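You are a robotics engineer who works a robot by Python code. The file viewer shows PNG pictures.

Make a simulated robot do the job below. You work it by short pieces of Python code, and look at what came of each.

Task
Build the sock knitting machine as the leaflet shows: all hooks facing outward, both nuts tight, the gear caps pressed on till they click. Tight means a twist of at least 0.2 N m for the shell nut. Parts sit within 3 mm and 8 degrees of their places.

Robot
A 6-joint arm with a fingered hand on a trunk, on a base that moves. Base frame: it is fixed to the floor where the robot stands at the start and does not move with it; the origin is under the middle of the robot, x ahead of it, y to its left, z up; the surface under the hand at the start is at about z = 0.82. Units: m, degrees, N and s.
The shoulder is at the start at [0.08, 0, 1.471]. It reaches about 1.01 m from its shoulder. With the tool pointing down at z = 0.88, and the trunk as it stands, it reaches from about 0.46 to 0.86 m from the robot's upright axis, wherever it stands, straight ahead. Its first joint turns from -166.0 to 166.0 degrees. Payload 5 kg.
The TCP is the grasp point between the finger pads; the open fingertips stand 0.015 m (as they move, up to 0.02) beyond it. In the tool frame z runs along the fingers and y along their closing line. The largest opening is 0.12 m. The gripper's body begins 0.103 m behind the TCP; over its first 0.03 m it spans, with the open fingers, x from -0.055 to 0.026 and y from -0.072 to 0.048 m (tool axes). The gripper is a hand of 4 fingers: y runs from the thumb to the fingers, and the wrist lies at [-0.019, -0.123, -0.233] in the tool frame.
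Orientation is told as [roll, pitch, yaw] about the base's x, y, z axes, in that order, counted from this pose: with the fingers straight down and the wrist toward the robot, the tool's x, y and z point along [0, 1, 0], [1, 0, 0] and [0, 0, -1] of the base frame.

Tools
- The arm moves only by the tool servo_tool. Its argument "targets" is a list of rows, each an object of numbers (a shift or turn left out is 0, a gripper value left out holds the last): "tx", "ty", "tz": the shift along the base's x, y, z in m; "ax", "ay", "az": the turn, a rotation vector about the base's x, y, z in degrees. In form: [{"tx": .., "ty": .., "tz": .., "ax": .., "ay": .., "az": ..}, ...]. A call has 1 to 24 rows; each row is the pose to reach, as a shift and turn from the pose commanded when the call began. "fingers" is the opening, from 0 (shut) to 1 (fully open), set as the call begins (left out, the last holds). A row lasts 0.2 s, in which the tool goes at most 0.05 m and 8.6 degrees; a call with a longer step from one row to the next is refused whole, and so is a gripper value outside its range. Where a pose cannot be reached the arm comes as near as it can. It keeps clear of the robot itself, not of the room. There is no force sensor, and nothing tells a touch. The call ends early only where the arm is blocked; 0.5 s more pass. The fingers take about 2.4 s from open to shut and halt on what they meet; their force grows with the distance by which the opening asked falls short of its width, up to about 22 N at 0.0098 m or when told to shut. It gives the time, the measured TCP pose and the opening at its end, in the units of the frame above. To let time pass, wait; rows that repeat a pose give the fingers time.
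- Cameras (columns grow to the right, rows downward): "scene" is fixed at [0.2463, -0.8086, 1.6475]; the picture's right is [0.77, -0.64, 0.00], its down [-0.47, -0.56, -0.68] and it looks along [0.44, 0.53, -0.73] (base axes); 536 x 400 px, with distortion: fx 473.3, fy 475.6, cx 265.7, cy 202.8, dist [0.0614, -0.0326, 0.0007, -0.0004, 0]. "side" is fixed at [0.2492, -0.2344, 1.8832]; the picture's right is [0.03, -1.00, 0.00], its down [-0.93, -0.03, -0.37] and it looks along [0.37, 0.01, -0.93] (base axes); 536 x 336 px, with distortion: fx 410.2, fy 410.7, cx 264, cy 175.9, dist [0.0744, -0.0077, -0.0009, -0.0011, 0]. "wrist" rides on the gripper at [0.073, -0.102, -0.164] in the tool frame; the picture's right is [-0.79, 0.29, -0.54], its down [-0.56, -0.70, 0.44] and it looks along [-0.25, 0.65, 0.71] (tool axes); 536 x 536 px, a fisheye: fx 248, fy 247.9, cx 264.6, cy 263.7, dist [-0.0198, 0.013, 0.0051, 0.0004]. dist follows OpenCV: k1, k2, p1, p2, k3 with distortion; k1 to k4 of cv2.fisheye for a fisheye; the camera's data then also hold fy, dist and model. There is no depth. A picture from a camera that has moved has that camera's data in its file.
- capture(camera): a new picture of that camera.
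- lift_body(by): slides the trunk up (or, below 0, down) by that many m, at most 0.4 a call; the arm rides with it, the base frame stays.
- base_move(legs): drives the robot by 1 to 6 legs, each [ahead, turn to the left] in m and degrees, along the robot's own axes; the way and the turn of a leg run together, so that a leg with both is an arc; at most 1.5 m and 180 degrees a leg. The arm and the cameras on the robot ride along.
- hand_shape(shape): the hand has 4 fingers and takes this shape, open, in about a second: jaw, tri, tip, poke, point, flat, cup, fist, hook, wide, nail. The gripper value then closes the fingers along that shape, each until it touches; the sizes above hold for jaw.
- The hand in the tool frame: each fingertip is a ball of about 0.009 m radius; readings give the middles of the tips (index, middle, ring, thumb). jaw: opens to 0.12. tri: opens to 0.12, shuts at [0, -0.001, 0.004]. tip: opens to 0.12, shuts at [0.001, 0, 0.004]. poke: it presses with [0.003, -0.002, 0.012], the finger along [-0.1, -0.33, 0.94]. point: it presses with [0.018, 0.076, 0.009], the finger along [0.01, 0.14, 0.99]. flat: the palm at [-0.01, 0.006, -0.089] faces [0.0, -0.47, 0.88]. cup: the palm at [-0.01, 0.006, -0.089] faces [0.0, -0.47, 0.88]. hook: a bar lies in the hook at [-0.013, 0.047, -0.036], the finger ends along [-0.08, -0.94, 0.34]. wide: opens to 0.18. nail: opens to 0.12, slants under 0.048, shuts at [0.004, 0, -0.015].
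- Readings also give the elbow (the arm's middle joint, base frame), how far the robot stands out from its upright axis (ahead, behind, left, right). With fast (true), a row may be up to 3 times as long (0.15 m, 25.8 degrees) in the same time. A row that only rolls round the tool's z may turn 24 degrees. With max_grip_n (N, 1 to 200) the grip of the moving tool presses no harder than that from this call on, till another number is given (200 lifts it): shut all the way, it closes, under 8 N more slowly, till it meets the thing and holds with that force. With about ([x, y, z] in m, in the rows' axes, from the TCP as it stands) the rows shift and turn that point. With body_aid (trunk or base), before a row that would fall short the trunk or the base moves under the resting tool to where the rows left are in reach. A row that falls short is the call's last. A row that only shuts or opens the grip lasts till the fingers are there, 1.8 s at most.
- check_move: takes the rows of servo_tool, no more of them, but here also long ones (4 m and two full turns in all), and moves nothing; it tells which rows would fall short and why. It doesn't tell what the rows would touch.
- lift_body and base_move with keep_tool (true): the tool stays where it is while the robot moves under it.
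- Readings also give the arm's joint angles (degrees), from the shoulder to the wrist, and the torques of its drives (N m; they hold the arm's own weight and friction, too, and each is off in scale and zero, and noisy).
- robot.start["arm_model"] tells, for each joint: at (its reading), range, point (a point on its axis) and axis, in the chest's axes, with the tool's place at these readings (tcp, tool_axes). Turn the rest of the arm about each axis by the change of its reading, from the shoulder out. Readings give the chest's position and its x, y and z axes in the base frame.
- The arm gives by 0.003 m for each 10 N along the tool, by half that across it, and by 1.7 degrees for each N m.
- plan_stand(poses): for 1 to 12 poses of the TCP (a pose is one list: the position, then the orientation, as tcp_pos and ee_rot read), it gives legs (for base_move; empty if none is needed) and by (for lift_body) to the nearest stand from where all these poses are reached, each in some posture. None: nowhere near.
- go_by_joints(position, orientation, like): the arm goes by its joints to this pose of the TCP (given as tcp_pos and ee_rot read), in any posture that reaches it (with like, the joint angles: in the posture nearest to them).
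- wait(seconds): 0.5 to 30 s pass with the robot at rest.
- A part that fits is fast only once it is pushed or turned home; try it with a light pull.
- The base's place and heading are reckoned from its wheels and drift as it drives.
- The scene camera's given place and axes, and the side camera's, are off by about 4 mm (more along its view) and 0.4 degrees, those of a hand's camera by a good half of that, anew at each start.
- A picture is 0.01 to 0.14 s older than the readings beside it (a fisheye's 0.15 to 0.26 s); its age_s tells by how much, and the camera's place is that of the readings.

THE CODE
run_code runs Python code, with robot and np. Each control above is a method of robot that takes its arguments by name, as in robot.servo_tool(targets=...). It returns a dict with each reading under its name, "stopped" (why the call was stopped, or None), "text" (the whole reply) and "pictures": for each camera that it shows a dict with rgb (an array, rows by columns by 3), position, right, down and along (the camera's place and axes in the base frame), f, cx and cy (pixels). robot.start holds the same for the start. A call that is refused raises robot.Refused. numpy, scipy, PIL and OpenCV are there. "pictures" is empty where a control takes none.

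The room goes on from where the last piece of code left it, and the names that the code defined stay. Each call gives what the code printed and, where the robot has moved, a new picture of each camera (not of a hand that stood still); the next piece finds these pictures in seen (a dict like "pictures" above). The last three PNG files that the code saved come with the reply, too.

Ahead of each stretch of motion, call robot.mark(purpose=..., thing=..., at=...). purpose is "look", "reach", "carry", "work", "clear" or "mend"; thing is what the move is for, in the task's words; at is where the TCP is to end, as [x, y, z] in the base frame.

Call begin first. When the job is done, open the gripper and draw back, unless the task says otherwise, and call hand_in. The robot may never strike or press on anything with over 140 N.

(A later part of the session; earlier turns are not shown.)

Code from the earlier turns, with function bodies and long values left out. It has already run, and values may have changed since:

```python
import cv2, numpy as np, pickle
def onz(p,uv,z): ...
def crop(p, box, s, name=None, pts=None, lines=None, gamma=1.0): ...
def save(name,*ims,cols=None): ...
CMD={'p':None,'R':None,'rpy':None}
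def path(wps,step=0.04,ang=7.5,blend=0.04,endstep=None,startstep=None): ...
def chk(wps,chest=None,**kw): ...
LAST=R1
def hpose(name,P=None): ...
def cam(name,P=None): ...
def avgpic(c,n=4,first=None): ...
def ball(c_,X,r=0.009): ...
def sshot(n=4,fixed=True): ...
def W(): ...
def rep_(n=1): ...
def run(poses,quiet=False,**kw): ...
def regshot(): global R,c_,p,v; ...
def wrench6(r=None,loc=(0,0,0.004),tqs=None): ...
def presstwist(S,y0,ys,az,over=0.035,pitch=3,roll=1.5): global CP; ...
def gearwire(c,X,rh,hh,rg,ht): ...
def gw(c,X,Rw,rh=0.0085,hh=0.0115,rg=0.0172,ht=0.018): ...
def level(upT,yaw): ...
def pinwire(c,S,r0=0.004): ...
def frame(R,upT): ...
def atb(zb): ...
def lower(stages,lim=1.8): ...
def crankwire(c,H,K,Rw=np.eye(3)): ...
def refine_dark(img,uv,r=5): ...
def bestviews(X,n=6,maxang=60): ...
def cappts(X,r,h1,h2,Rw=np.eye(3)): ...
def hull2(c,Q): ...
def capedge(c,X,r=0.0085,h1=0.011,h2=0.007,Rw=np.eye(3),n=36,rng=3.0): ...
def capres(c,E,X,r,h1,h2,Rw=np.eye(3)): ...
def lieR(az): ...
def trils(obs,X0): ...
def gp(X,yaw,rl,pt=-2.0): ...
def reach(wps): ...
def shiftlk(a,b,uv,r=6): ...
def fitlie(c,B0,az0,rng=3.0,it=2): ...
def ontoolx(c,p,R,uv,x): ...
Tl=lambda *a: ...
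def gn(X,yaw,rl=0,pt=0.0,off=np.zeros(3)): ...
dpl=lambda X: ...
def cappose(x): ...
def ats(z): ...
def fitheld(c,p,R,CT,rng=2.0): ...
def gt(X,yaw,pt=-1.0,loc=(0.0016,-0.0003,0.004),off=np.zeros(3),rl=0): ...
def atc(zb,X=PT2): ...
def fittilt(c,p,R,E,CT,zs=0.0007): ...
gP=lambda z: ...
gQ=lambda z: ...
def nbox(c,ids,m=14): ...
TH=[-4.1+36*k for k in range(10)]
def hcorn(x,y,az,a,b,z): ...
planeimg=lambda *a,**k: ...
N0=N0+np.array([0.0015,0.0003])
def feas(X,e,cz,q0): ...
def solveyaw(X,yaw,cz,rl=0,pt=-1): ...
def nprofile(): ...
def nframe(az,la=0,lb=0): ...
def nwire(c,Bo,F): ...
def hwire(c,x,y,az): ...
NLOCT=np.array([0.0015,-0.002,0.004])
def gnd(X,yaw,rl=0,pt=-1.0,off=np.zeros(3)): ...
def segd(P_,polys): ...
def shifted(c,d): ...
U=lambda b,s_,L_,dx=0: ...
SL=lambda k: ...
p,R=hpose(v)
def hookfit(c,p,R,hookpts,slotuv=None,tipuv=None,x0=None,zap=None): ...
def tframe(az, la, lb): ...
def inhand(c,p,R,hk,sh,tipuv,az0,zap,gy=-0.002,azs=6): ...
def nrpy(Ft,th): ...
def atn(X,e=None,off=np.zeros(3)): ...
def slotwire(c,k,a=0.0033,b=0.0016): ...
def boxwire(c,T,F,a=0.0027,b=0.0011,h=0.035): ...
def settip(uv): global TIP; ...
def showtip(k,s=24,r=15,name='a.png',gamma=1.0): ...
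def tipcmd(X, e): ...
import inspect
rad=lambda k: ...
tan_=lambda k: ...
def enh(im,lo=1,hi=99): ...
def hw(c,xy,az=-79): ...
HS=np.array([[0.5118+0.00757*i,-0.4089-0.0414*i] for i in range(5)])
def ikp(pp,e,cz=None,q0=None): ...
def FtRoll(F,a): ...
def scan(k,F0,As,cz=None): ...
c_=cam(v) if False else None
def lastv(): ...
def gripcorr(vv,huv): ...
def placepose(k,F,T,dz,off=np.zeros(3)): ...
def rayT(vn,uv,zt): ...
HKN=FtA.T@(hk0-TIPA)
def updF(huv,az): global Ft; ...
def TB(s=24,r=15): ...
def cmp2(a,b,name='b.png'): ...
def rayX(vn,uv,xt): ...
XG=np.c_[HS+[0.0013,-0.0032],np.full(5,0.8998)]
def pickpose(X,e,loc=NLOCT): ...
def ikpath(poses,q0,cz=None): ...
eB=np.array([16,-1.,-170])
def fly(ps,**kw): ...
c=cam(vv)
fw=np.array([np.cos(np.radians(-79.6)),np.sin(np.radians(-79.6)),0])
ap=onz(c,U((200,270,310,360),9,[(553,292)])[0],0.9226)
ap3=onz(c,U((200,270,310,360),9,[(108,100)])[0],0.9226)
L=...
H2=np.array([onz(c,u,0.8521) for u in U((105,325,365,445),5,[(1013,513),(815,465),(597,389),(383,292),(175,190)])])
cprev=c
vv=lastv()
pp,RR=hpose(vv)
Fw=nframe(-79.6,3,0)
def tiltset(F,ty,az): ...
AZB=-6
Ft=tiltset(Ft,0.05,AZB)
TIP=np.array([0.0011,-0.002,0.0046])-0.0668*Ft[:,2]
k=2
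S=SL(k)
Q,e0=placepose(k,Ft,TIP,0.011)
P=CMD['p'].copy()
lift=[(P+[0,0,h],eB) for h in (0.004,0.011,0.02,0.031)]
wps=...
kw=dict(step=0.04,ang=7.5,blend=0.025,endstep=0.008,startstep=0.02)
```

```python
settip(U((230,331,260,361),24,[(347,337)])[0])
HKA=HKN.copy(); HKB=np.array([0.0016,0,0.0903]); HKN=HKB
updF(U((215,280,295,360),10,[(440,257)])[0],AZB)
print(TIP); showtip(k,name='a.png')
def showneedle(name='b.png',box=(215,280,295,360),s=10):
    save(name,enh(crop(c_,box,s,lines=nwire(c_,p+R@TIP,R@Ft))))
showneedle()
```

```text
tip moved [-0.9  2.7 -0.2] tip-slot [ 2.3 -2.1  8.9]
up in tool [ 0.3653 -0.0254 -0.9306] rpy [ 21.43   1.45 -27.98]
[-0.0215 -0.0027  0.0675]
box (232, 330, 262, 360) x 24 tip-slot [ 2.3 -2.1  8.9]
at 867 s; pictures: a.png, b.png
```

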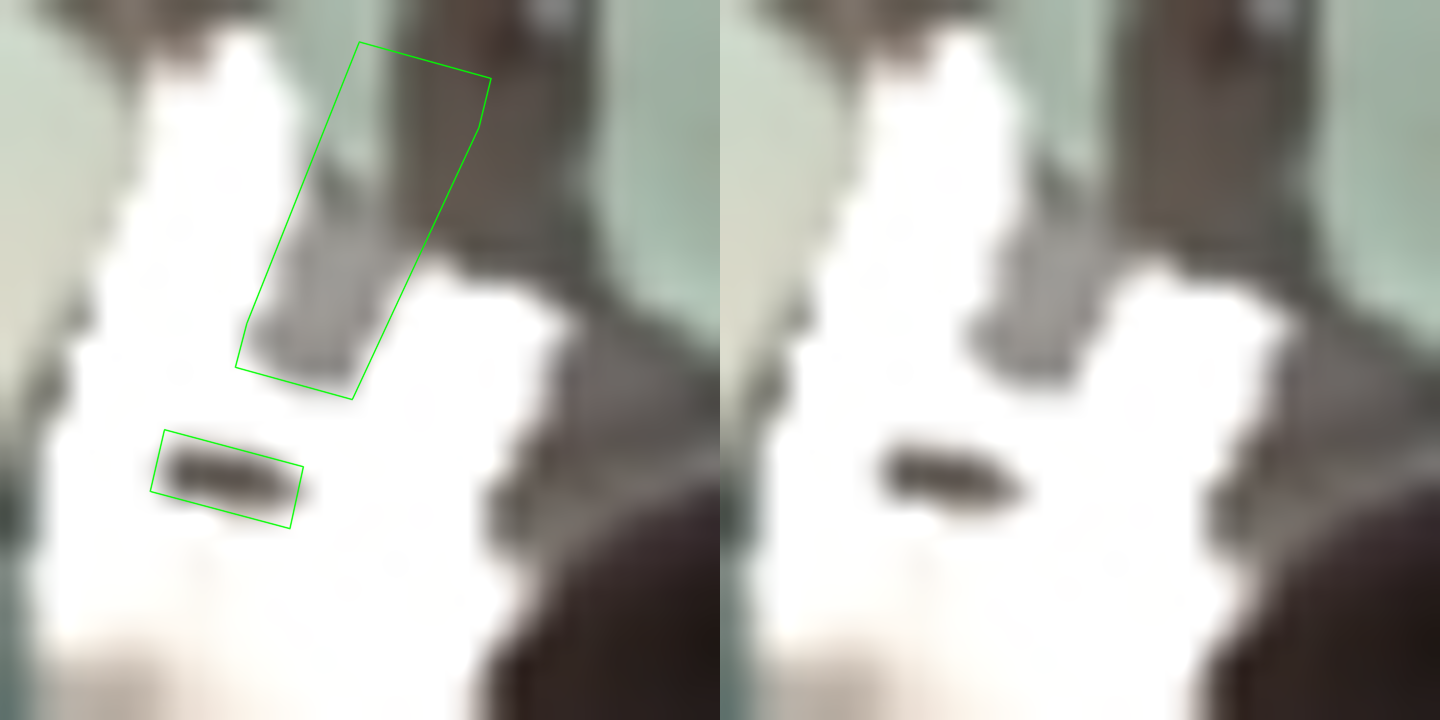

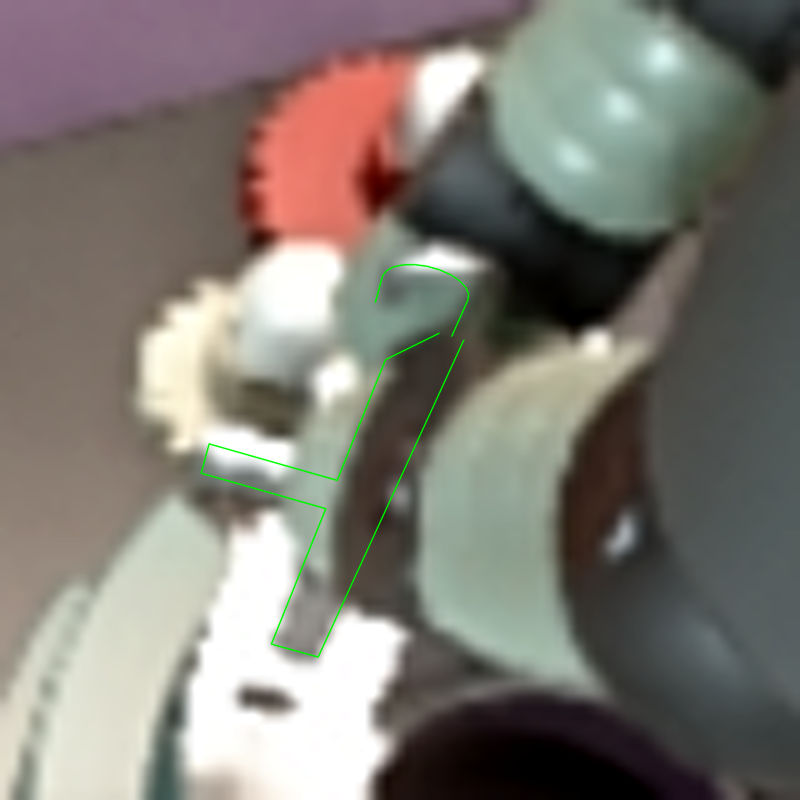

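```python
HKN=np.array([0.0004,0.0003,0.0903]); updF(U((215,280,295,360),10,[(440,257)])[0],AZB); HKB=HKN.copy()
e0=nrpy(Ft,TH[k])
run([tipcmd(S+[0,0,0.005],e0),tipcmd(S+[0,0,0.002],e0)])
regshot(); showtip(k,name='a.png')
```

```text
up in tool [ 0.3777 -0.0173 -0.9258] rpy [ 22.2    0.99 -28.18]
t 867.4 stop None tcp [0.5402, 0.0558, 0.9789] [22.1, 1.5, -28.3] err mm [ 0.3  0.1 -0.4] w 0.0 q [-25.4, -4.3, 0.0, 109.1, -25.7, -72.6, 74.8] tq [-0.33, 11.28, -0.12, 11.18, -0.56, 0.92, 0.03] chest z 1.5485
  TEXT: ["joints allow a turn about the tool's z of: [70.0, -190.0]"]
w181 hand-tcp mm [-0.4  0.7 -0.2] rot [ 22.19   1.53 -28.21] [ 22.1   1.5 -28.3]
box (232, 330, 262, 360) x 24 tip-slot [-0.3  0.4  3.7]
at 868 s; pictures: scene, wrist, side, a.png
```

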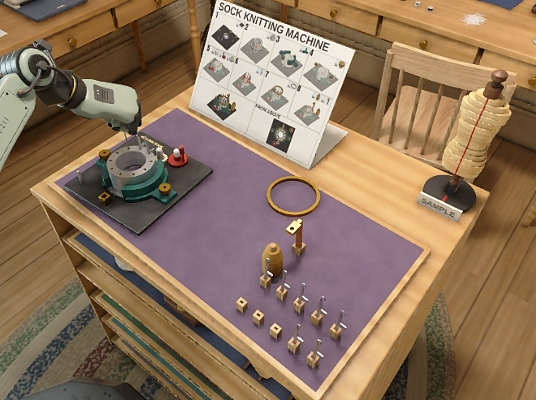

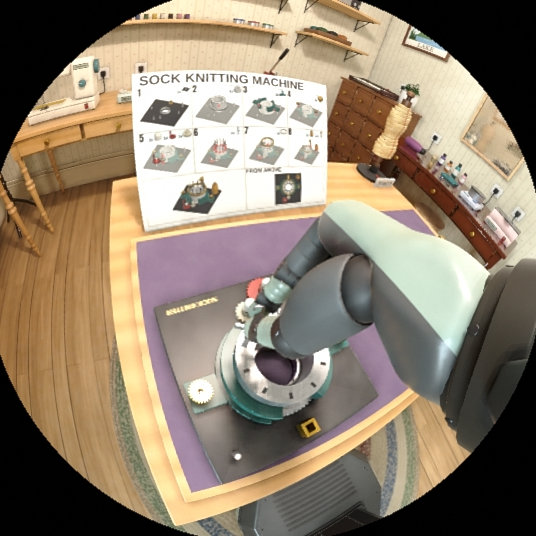

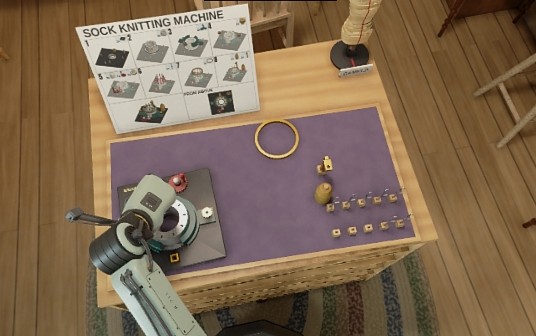

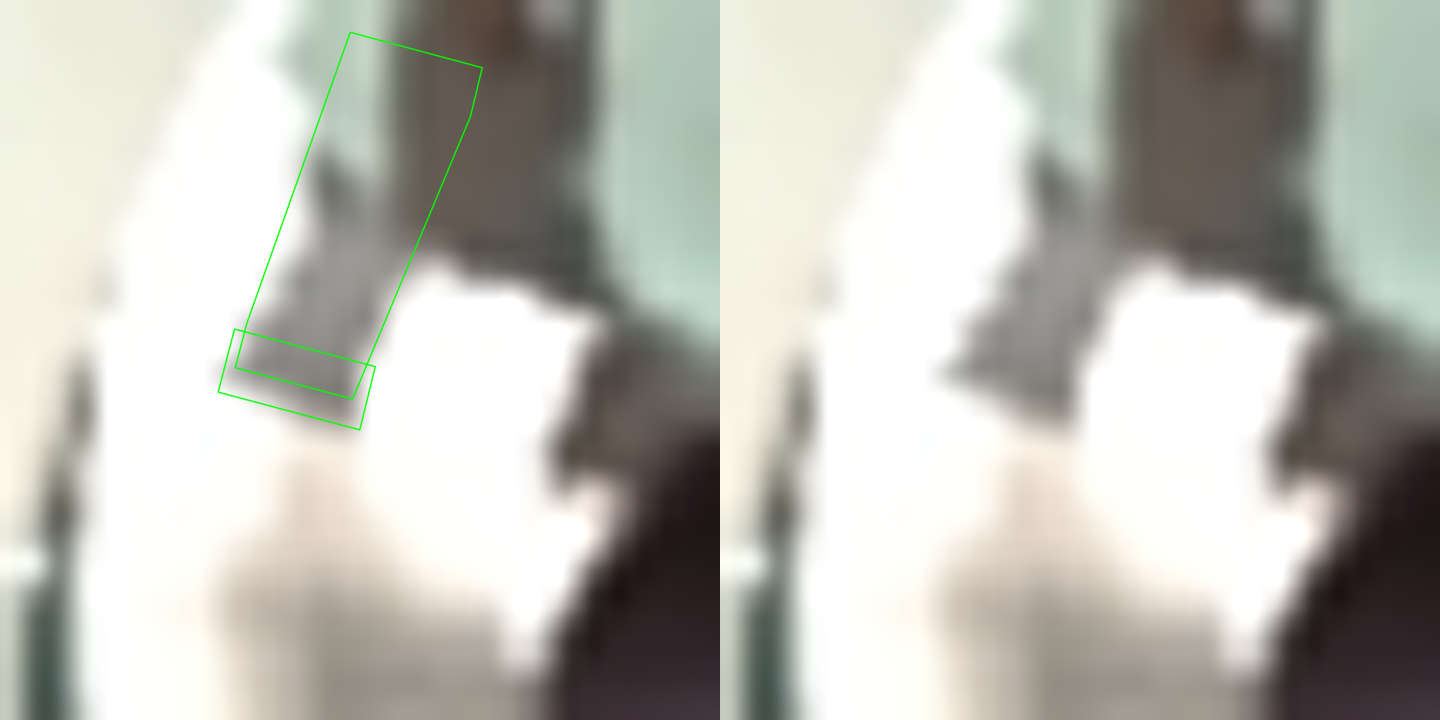

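```python
cprev=c_
P=CMD['p'].copy()+[0.0002,-0.0002,0]
run([(P-[0,0,h],e0) for h in (0.003,0.006,0.011)])
regshot(); print(W(), 'tip-slot',((p+R@TIP-S)*1000).round(1)); HB=(215,285,295,360); cmp2(cprev,c_)
```

```text
t 868.9 stop None tcp [0.5396, 0.0567, 0.9667] [22.2, 1.5, -28.4] err mm [-0.5  1.2 -1.6] w 0.0 q [-25.4, -4.6, 0.0, 107.5, -26.0, -70.9, 75.7] tq [-0.32, 10.95, -0.11, 10.81, -0.58, 1.07, 0.06] chest z 1.5496
  TEXT: ["joints allow a turn about the tool's z of: [70.0, -190.0]"]
w182 hand-tcp mm [ 0.4 -1.8  0.4] rot [ 22.09   1.52 -28.25] [ 22.1   1.5 -28.3]
[-1.03 -1.08  5.04  0.37] tip-slot [-0.5 -0.3 -8.9]
at 869 s; pictures: scene, wrist, side, b.png
```

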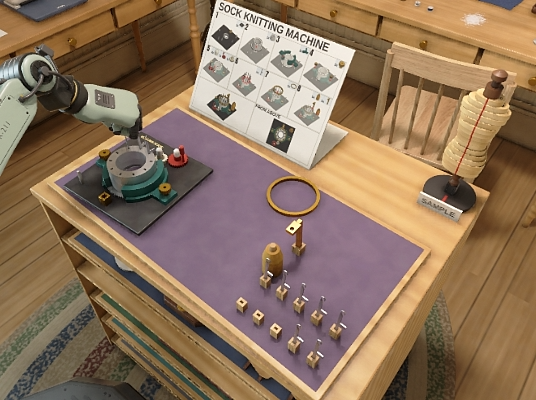

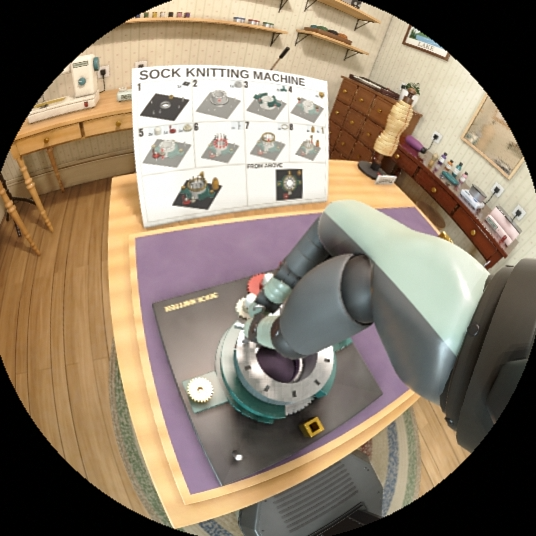

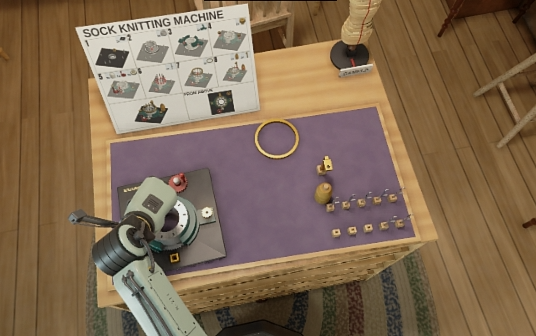

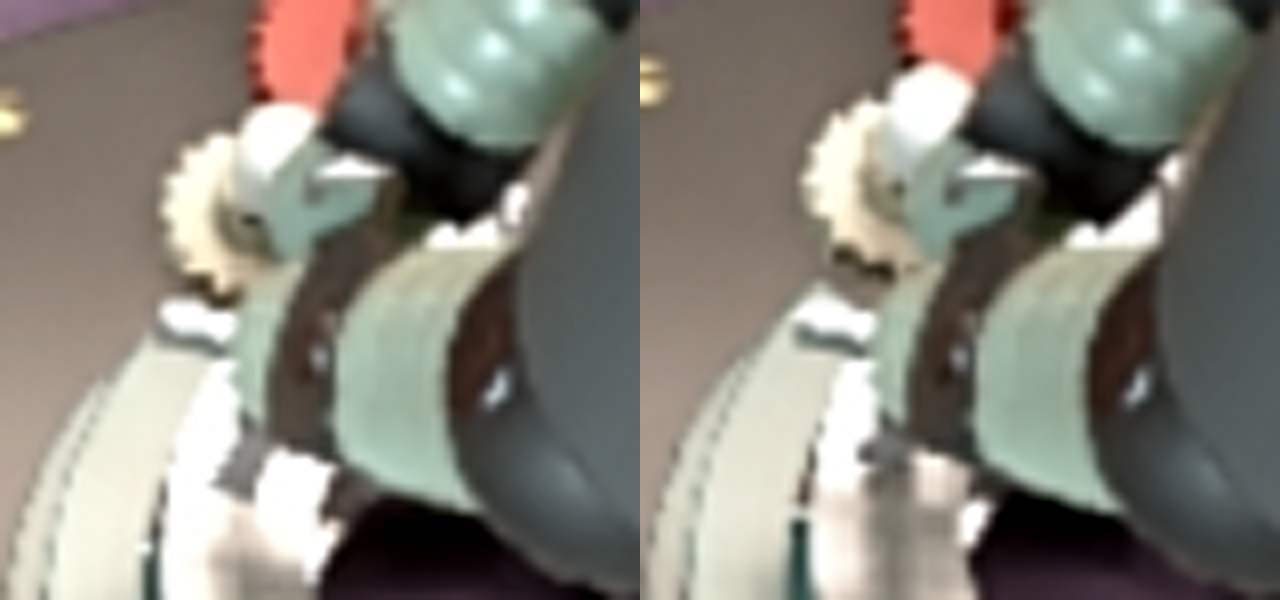

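```python
FtB=Ft.copy(); TIPB=TIP.copy()
def letgo(f=0.085):
    global cprev
    cprev=c_
    robot.mark(purpose='clear',thing='needle',at=(CMD['p']+[0,0,0.03]).round(3).tolist())
    P=CMD['p'].copy()
    run([(P+[0,0,-0.0005],e0),(P+[0,0,-0.001],e0)],fingers=f)
    regshot(); 
    save('b.png',enh(crop(cprev,HB,8)),enh(crop(c_,HB,8,lines=nwire(c_,np.r_[S[:2],0.868],nframe(TH[k])))))
letgo()
```

```text
t 871.2 stop None tcp [0.5402, 0.0563, 0.9661] [22.1, 1.5, -28.3] err mm [ 0.1  0.8 -1.2] w 0.0094 q [-25.4, -4.6, 0.0, 107.4, -26.0, -70.8, 75.8] tq [0.36, 10.62, -0.18, 11.1, -0.53, 0.98, 0.01] chest z 1.5496
  TEXT: ["joints allow a turn about the tool's z of: [70.0, -200.0]"]
w183 hand-tcp mm [-0.1  0.3 -1.5] rot [ 22.17   1.6  -28.2 ] [ 22.1   1.5 -28.3]
at 872 s; pictures: scene, wrist, side, b.png
```

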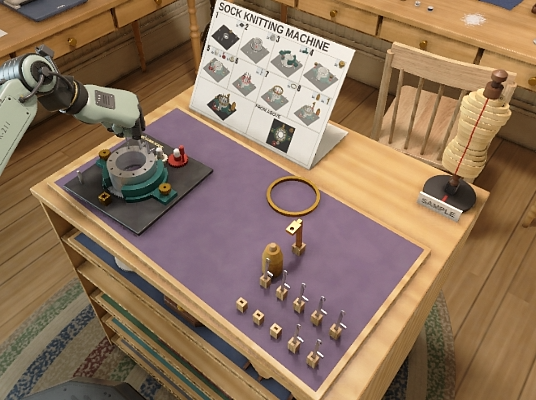

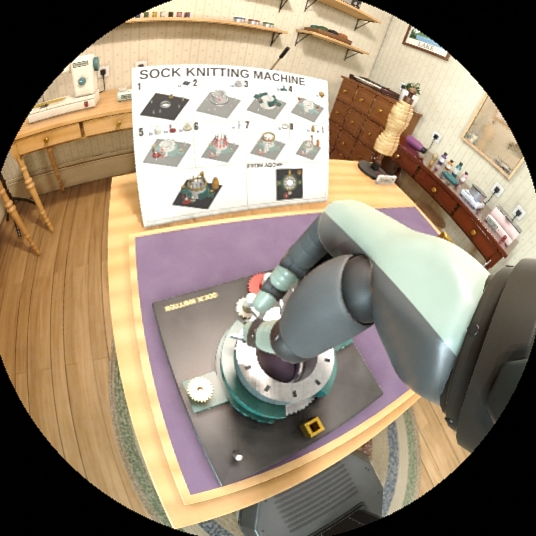

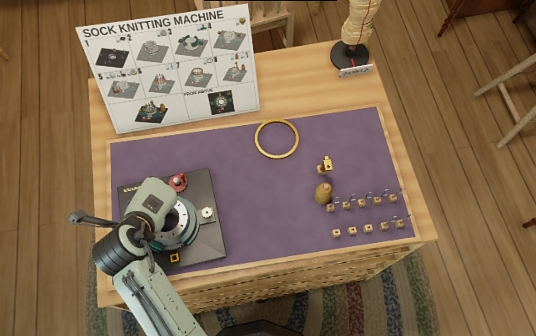

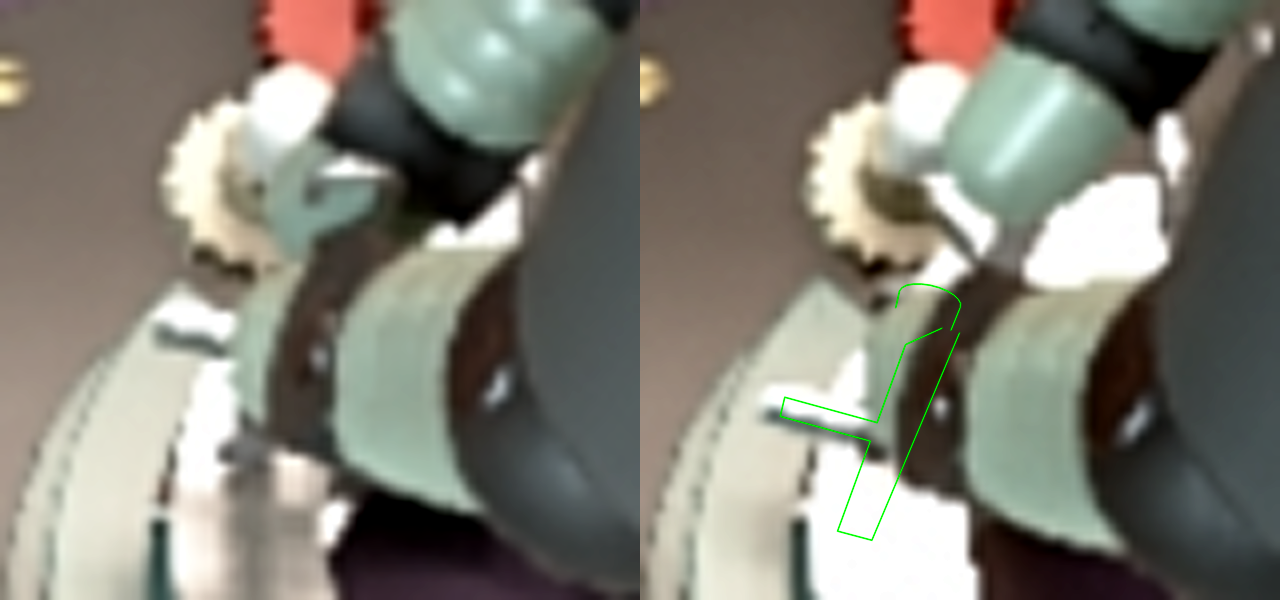

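```python
HS2=np.array([[0.5808+0.00745*i,-0.3962-0.0414*i] for i in range(5)]); print((HS2-H2[:,:2])*1000)
XG=np.r_[XG[:5],np.c_[HS2+[0.0013,-0.0032],np.full(5,0.8998)]]
def fetchB(i,e=np.array([16,-1.,-170]),f=0.16,loc=NLOCT):
    global vv,eP
    eP=e; P2,_=pickpose(XG[i],e,loc)
    robot.mark(purpose='reach',thing='needle',at=P2.round(3).tolist())
    P=CMD['p'].copy(); y0=CMD['rpy'][2]
    wps=[(P+[0,0,0.03],CMD['rpy'].copy()),(np.array([0.53,-0.22,1.0]),[16,-1,(y0-145)/2]),(P2+[-0.003,0.025,0.068],[e[0],-1,-145]),(P2+[0,0,0.036],e),(P2,e)]
    kw=dict(step=0.045,ang=8,blend=0.025,endstep=0.01,startstep=0.015)
    chk(wps,**kw); ps=path(wps,**kw)
    ps=[q for q in ps if q[0][2]>P2[2]+0.032 or np.linalg.norm(q[0][:2]-P2[:2])>0.02]+[(P2+[0,0,h],e) for h in (0.024,0.010,0.002)]
    run(ps[:3],quiet=True) if False else None
    n=len(ps); m=max(n-24,4)
    run(ps[:m],quiet=True); run(ps[m:],fingers=f)
    sshot(); vv=lastv(); showpick(i)
def showpick(i,box=(215,280,295,360),name='a.png'):
    c=cam(vv); pp,RR=hpose(vv); print('grip pt - XG mm',((pp+RR@NLOCT-XG[i])*1000).round(1))
    F=nframe(-79.6,3,0); L=nwire(c,XG[i]-F[:,2]*0.0668,F)
    save(name,crop(c,box,9,lines=L),crop(c,box,9))
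fetchB(3)
```

```text
[[ 0.3607  0.3259]
 [-0.4736 -0.4125]
 [-0.173   0.1922]
 [ 1.1744 -0.0528]
 [ 0.7119 -0.2514]]
rows 21 max ik err 0.0 qmin [ -25.   -7.    0.   44.  -42. -109.   74.] qmax [ 37.  33.   0. 116. -26. -74. 151.] max dq 9.3
t 877.0 stop None tcp [0.5326, -0.5344, 0.9028] [16.0, -0.7, -170.5] err mm [-0.9 -0.3 -2.5] w 0.0166 q [36.8, 33.2, 0.0, 44.7, -32.3, -102.6, 151.6] tq [0.43, 24.86, -0.15, 8.1, -0.67, -0.88, 0.0] chest z 1.5496
  TEXT: ["joints allow a turn about the tool's z of: [20.0, -310.0]"]
w184 hand-tcp mm [ 0.4 -0.6  0.1] rot [  15.91   -0.51 -170.41] [  16.    -0.7 -170.5]
grip pt - XG mm [-0.9 -0.2 -0.3]
at 877 s; pictures: scene, wrist, side, a.png
```

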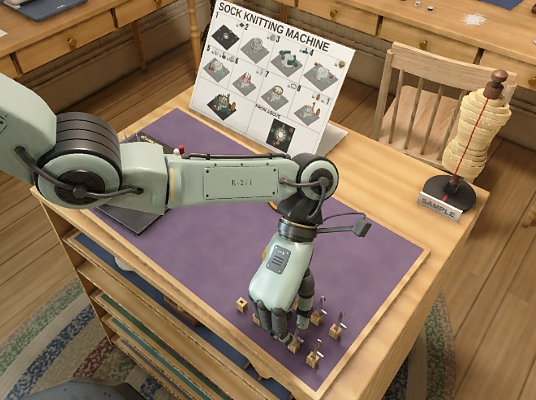

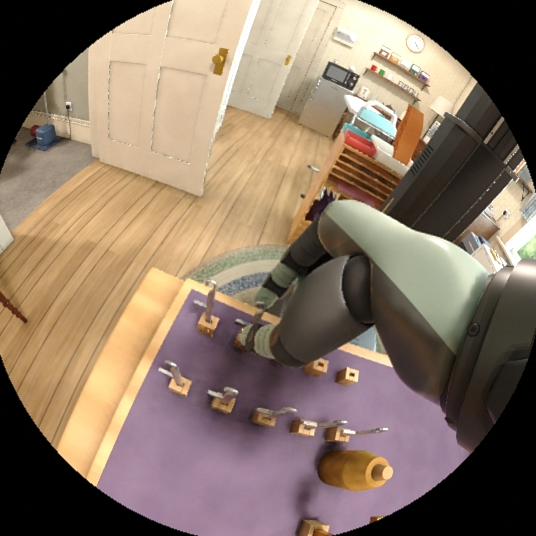

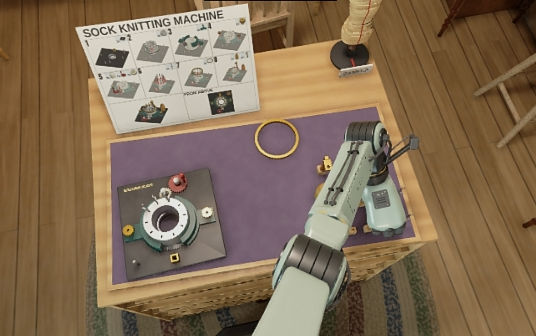

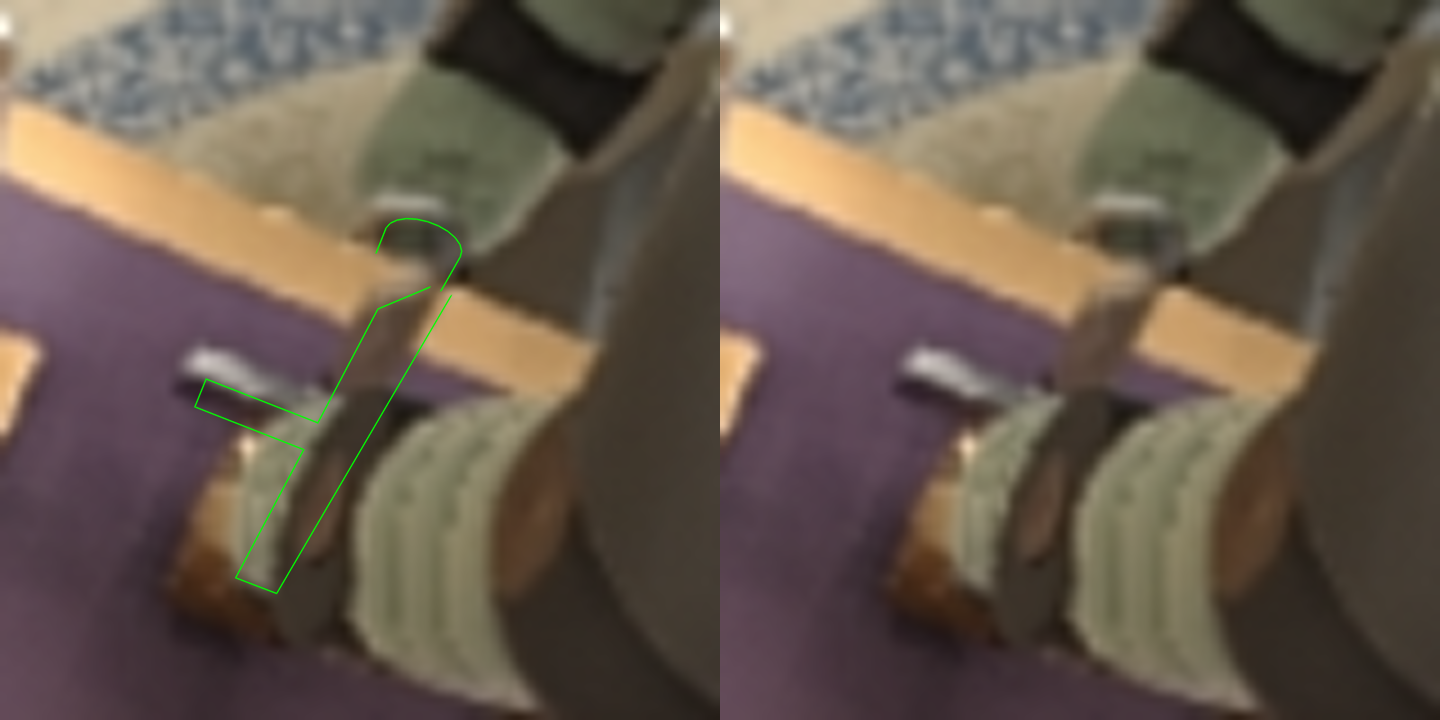

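```python
def closeN():
    global vv
    P=CMD['p'].copy()
    run([(P,eP)]*3,fingers=0,max_grip_n=4,quiet=True); print('w',LAST['grip_width'])
def carryB(kk,hover=0.007):
    global k,S,Ft,TIP,e0,HKN
    k=kk; S=SL(k); Ft=FtB.copy(); TIP=TIPB.copy(); HKN=HKB
    Q,e0=placepose(k,Ft,TIP,hover)
    P=CMD['p'].copy()
    robot.mark(purpose='carry',thing='needle',at=(Q-[0,0,hover+0.008]).round(3).tolist())
    lift=[(P+[0,0,h],eP) for h in (0.004,0.011,0.02,0.031)]
    c0=dict(CMD); CMD['p']=lift[-1][0].copy()
    ym=(-145+e0[2])/2
    wps=[(P+[-0.003,0.025,0.068],[eP[0],-1,-145]),(np.array([0.51,-0.22,1.0]),[18,-1,ym]),(Q+[0,-0.05,0.022],e0+[0,0,-8]),(Q+[0,0,0.01],e0),(Q,e0)]
    kw=dict(step=0.04,ang=7.5,blend=0.025,endstep=0.008,startstep=0.02)
    chk(wps,**kw); ps=path(wps,**kw); CMD['p']=c0['p']
    ps=lift+ps; n=len(ps); m=max(n-24,0)
    if m: run(ps[:max(m,4)],quiet=True); run(ps[max(m,4):])
    else: run(ps)
    regshot(); showtip(k,name='a.png'); showneedle()
Ft=FtB.copy(); TIP=TIPB.copy(); FtB=FtRoll(FtB,1.0); print(nrpy(FtB,TH[3]))
closeN(); carryB(3)
```

```text
[21.1966  0.9926  7.8248]
w 0.0
rows 26 max ik err 0.0 qmin [ -12.  -17.    0.   60.  -42. -109.   24.] qmax [ 36.  28.   0. 125.   7. -65. 142.] max dq 8.0
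t 886.0 stop None tcp [0.5147, 0.0613, 0.9785] [21.2, 1.1, 7.4] err mm [-0.9  0.6 -3.8] w 0.0 q [-12.5, -6.9, 0.0, 112.1, 6.0, -64.8, 24.6] tq [0.66, 10.4, -0.03, 11.37, 0.38, 1.37, 0.07] chest z 1.5489
  TEXT: ["joints allow a turn about the tool's z of: [80.0, -140.0]"]
w185 hand-tcp mm [0.5 0.1 1.5] rot [21.24  1.17  7.29] [21.3  1.1  7.3]
box (232, 330, 262, 360) x 24 tip-slot [0.4 0.5 4.5]
at 886 s; pictures: scene, wrist, side, a.png, b.png
```

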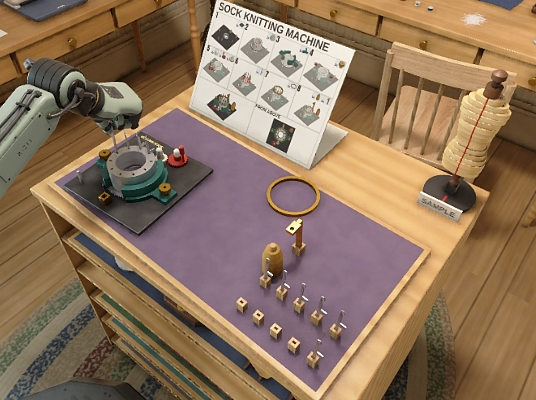

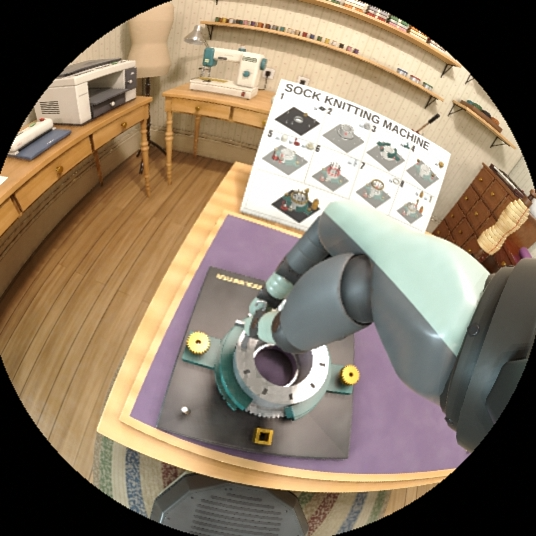

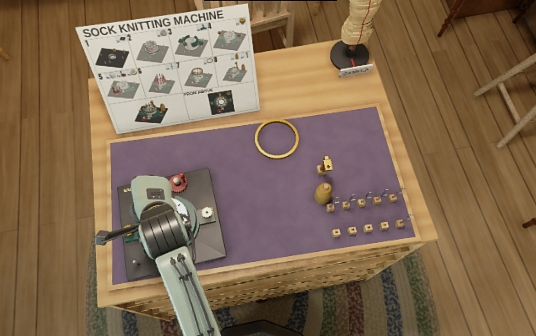

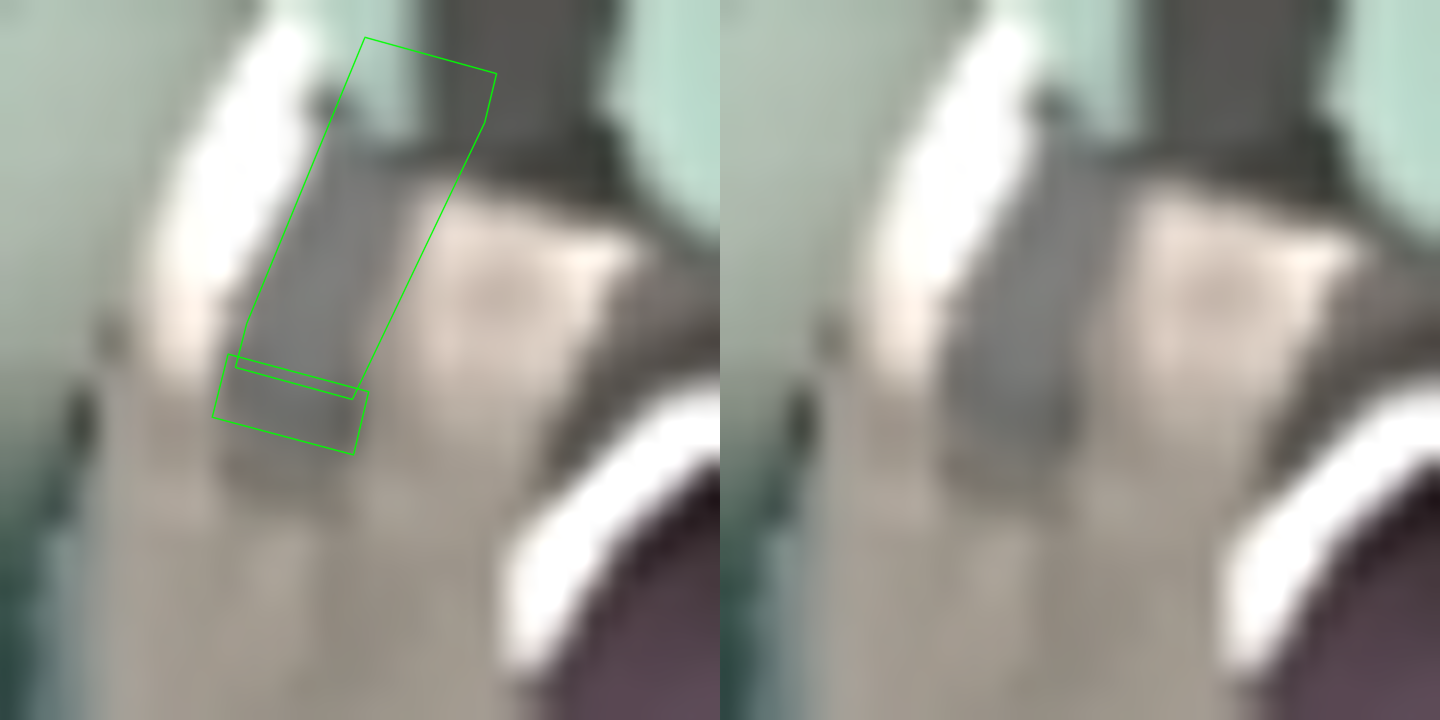

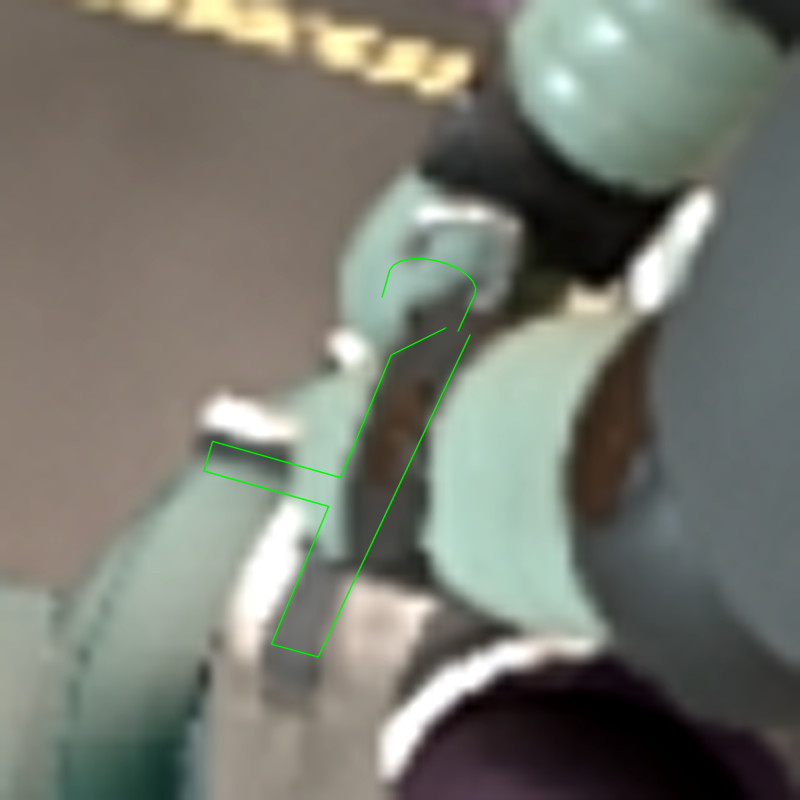

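```python
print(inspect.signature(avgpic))
def avgcam(name,n=6):
    ps=[robot.capture(camera=name)['pictures'][name] for _ in range(n)]
    o=dict(ps[0]); o['rgb']=np.mean([q['rgb'].astype(float) for q in ps],0).astype(np.uint8); return o
s_=avgcam('scene')
im=crop(c_,(228,330,278,380),14); im2=np.clip((im.astype(float)-70)*2.2,0,255).astype(np.uint8)
save('a.png',im,im2)
save('b.png',enh(crop(s_,(100,120,150,165),16)))
```

```text
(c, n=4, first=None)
at 886 s; pictures: a.png, b.png
```

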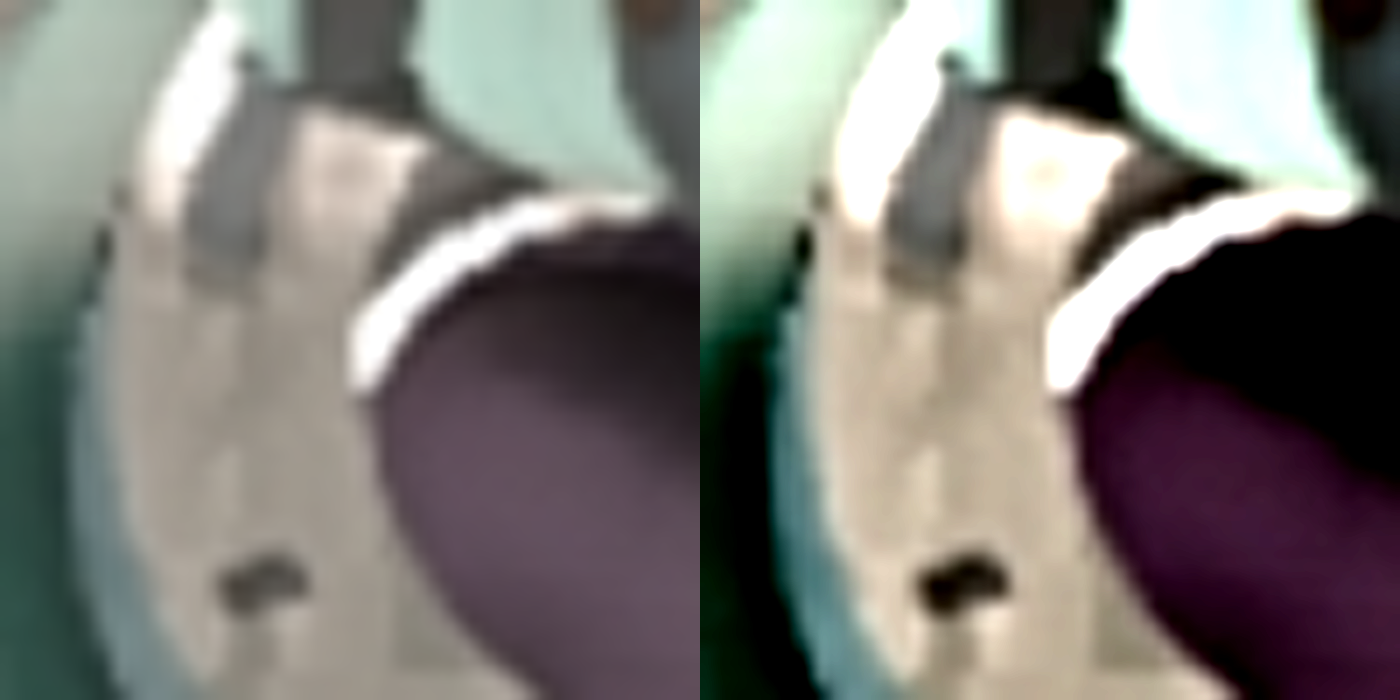

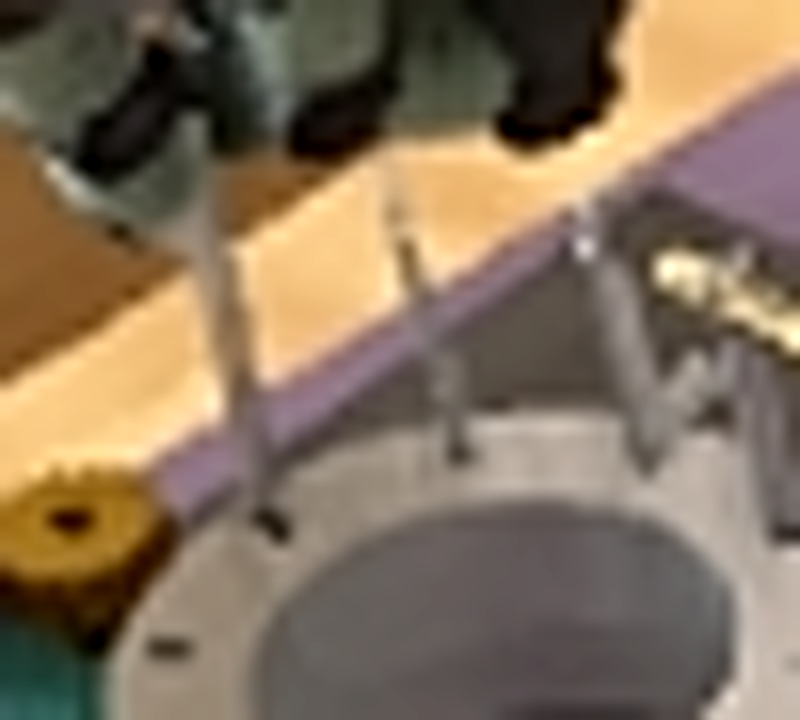

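```python
L=[]
for kk in range(10):
    w_=slotwire(c_,kk); L+=w_ if isinstance(w_,list) else [w_]
save('a.png',crop(c_,(225,300,340,410),9,lines=L))
g=c_['rgb'].astype(float)
np.set_printoptions(linewidth=200)
print(np.round(g[334:358,238:254].mean(2)).astype(int))
print(np.round(g[334:358,238:254,0]-g[334:358,238:254,2]).astype(int))
```

```text
[[171 169 197 254 255 255 206 123 128 166 168 125  86  84  85  86]
 [168 176 222 255 255 255 227 148 130 146 154 120  86  84  87  86]
 [170 205 254 255 255 255 219 138 118 113 101  89  83  85  80  73]
 [174 223 255 255 255 255 188 126 120 117 111 119 128 119  95  82]
 [187 236 255 255 255 215 147 120 123 123 125 155 184 178 154 145]
 [203 247 254 255 251 173 125 120 124 124 134 174 213 216 204 200]
 [213 250 254 255 205 143 122 123 125 124 141 180 213 214 206 205]
 [212 245 252 243 162 127 123 126 126 125 147 182 206 200 191 192]
 [206 236 238 180 134 123 125 126 124 133 155 184 199 191 183 188]
 [199 233 233 172 131 122 123 123 123 141 158 183 202 195 192 195]
 [191 221 213 139 118 119 122 122 121 144 155 179 203 197 197 201]
 [172 196 188 123 111 116 120 119 115 137 151 171 189 186 189 194]
 [156 163 161 118 109 111 113 109 104 130 146 160 175 178 178 180]
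 [149 149 149 126 114 110 108 104  98 129 142 153 168 173 171 171]
 [149 149 149 128 119 115 113 107 108 136 143 147 157 161 163 164]
 [154 154 153 120 115 118 119 115 128 145 148 148 153 155 156 153]
 [163 164 162 135 122 120 120 121 134 153 158 154 153 154 154 146]
 [161 164 163 146 138 137 136 127 132 152 158 155 154 152 150 148]
 [155 154 154 148 149 156 156 141 139 148 151 152 152 151 151 185]
 [157 154 152 148 156 161 156 140 138 143 145 147 147 148 155 220]
 [157 153 152 148 155 161 153 138 137 142 142 146 150 149 156 233]
 [156 153 151 152 155 156 151 137 138 140 142 145 153 152 158 230]
 [155 154 152 155 154 154 150 138 137 140 143 146 152 154 160 222]
 [155 153 152 153 152 152 147 139 137 140 145 150 152 153 159 194]]
[[  2   4   4   2   1   0   3   0  -8 -11 -10  -4   1   2   3   2]
 [  3   4   4   0   1   0   2   1  -5  -8  -6  -2   2   3   2   2]
 [  4   6   2   1   0   0   3   1  -2  -4  -2   1   5   4   4   4]
 [  6   7   0   1   0   0   3   2   1   1   3   6  10  10   8   7]
 [  9   9   1   1   0   2   2   2   1   3   6  11  16  17  15  15]
 [ 11   9   4   1   2   4   3   1   2   4   9  15  21  23  23  21]
 [ 14  10   4   0   7   5   3   1   3   5  11  19  24  26  25  25]
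 [ 17  16   8  11   9   5   2   2   3   8  14  21  25  26  26  26]
 [ 18  21  18  14   8   4   2   2   5   9  16  23  26  27  26  26]
 [ 20  23  19  13   6   2   2   3   6  12  18  24  26  26  25  25]
 [ 22  23  19  10   5   1   1   3   8  14  19  23  26  25  26  25]
 [ 20  21  16   9   4   1   1   3   7  14  19  22  25  25  25  23]
 [ 19  20  16  10   4   2   1   3   7  13  19  21  23  23  23  21]
 [ 19  19  16  11   6   3   3   4   7  14  17  20  21  21  21  19]
 [ 18  19  17  14  10   7   6   7  10  15  18  20  19  20  20  19]
 [ 18  19  17  15  13  11  10  10  13  16  18  19  19  19  19  18]
 [ 18  19  18  16  15  14  13  14  16  17  17  18  18  19  19  18]
 [ 18  19  18  17  16  16  16  15  17  17  18  17  19  19  19  17]
 [ 18  18  18  18  17  18  17  17  17  18  19  18  19  19  17  14]
 [ 17  18  18  18  18  18  17  17  17  18  18  18  18  18  16  12]
 [ 17  18  18  18  18  19  18  17  18  17  18  18  18  18  16  11]
 [ 18  18  18  19  19  19  19  18  18  17  18  17  18  18  16  11]
 [ 17  17  18  19  19  19  18  18  17  17  18  17  18  18  16  11]
 [ 18  18  19  20  18  19  18  17  17  17  18  18  19  19  16  12]]
at 886 s; pictures: a.png
```

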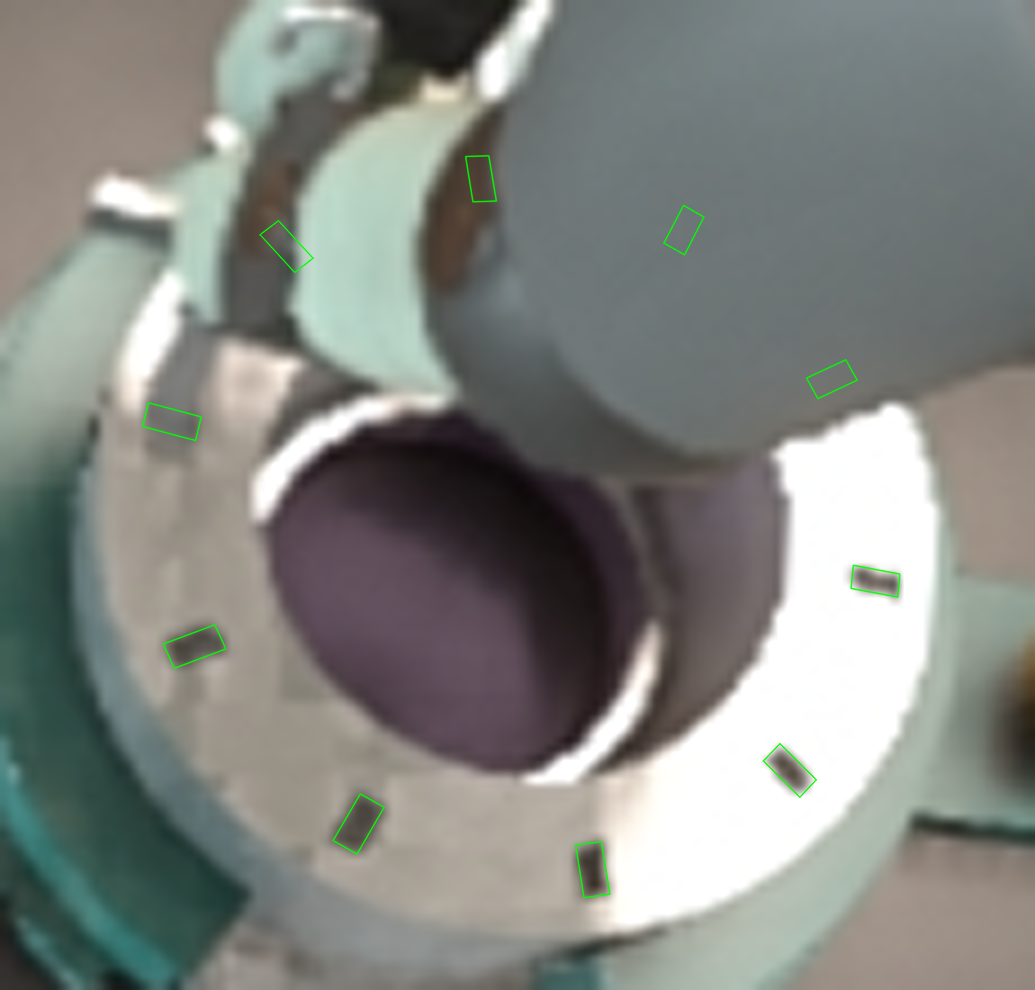

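```python
settip(U((232,330,262,360),24,[(290,408)])[0])
HKN=np.array([0.0024,0.0003,0.0903]); HKB=HKN.copy()
updF(U((215,280,295,360),10,[(455,212)])[0],AZB)
showneedle()
e0=nrpy(Ft,TH[k])
run([tipcmd(S+[0,0,0.004],e0),tipcmd(S+[0,0,0.003],e0)])
regshot(); showtip(k,name='a.png')
s_=avgcam('scene'); save('c.png',enh(crop(s_,(100,120,150,165),16)))
```

```text
tip moved [-0.4 -2.3 -0.1] tip-slot [-1.8 -0.2  4.5]
up in tool [ 0.362   0.0612 -0.9302] rpy [21.27 -3.51  6.13]
t 887.4 stop None tcp [0.513, 0.0599, 0.9782] [21.1, -3.1, 6.0] err mm [ 1.2 -0.2 -2.9] w 0.0 q [-14.3, -9.8, 0.0, 113.2, 2.6, -58.7, 27.2] tq [0.22, 8.57, -0.26, 11.44, 0.28, 1.45, 0.02] chest z 1.5489
  TEXT: ["joints allow a turn about the tool's z of: [90.0, -140.0]"]
w186 hand-tcp mm [-1.1  0.3  0.5] rot [21.05 -3.01  6.1 ] [21.  -3.1  6. ]
box (232, 332, 262, 362) x 24 tip-slot [ 0.1 -0.7  2.4]
at 888 s; pictures: scene, wrist, side, b.png, a.png, c.png
```

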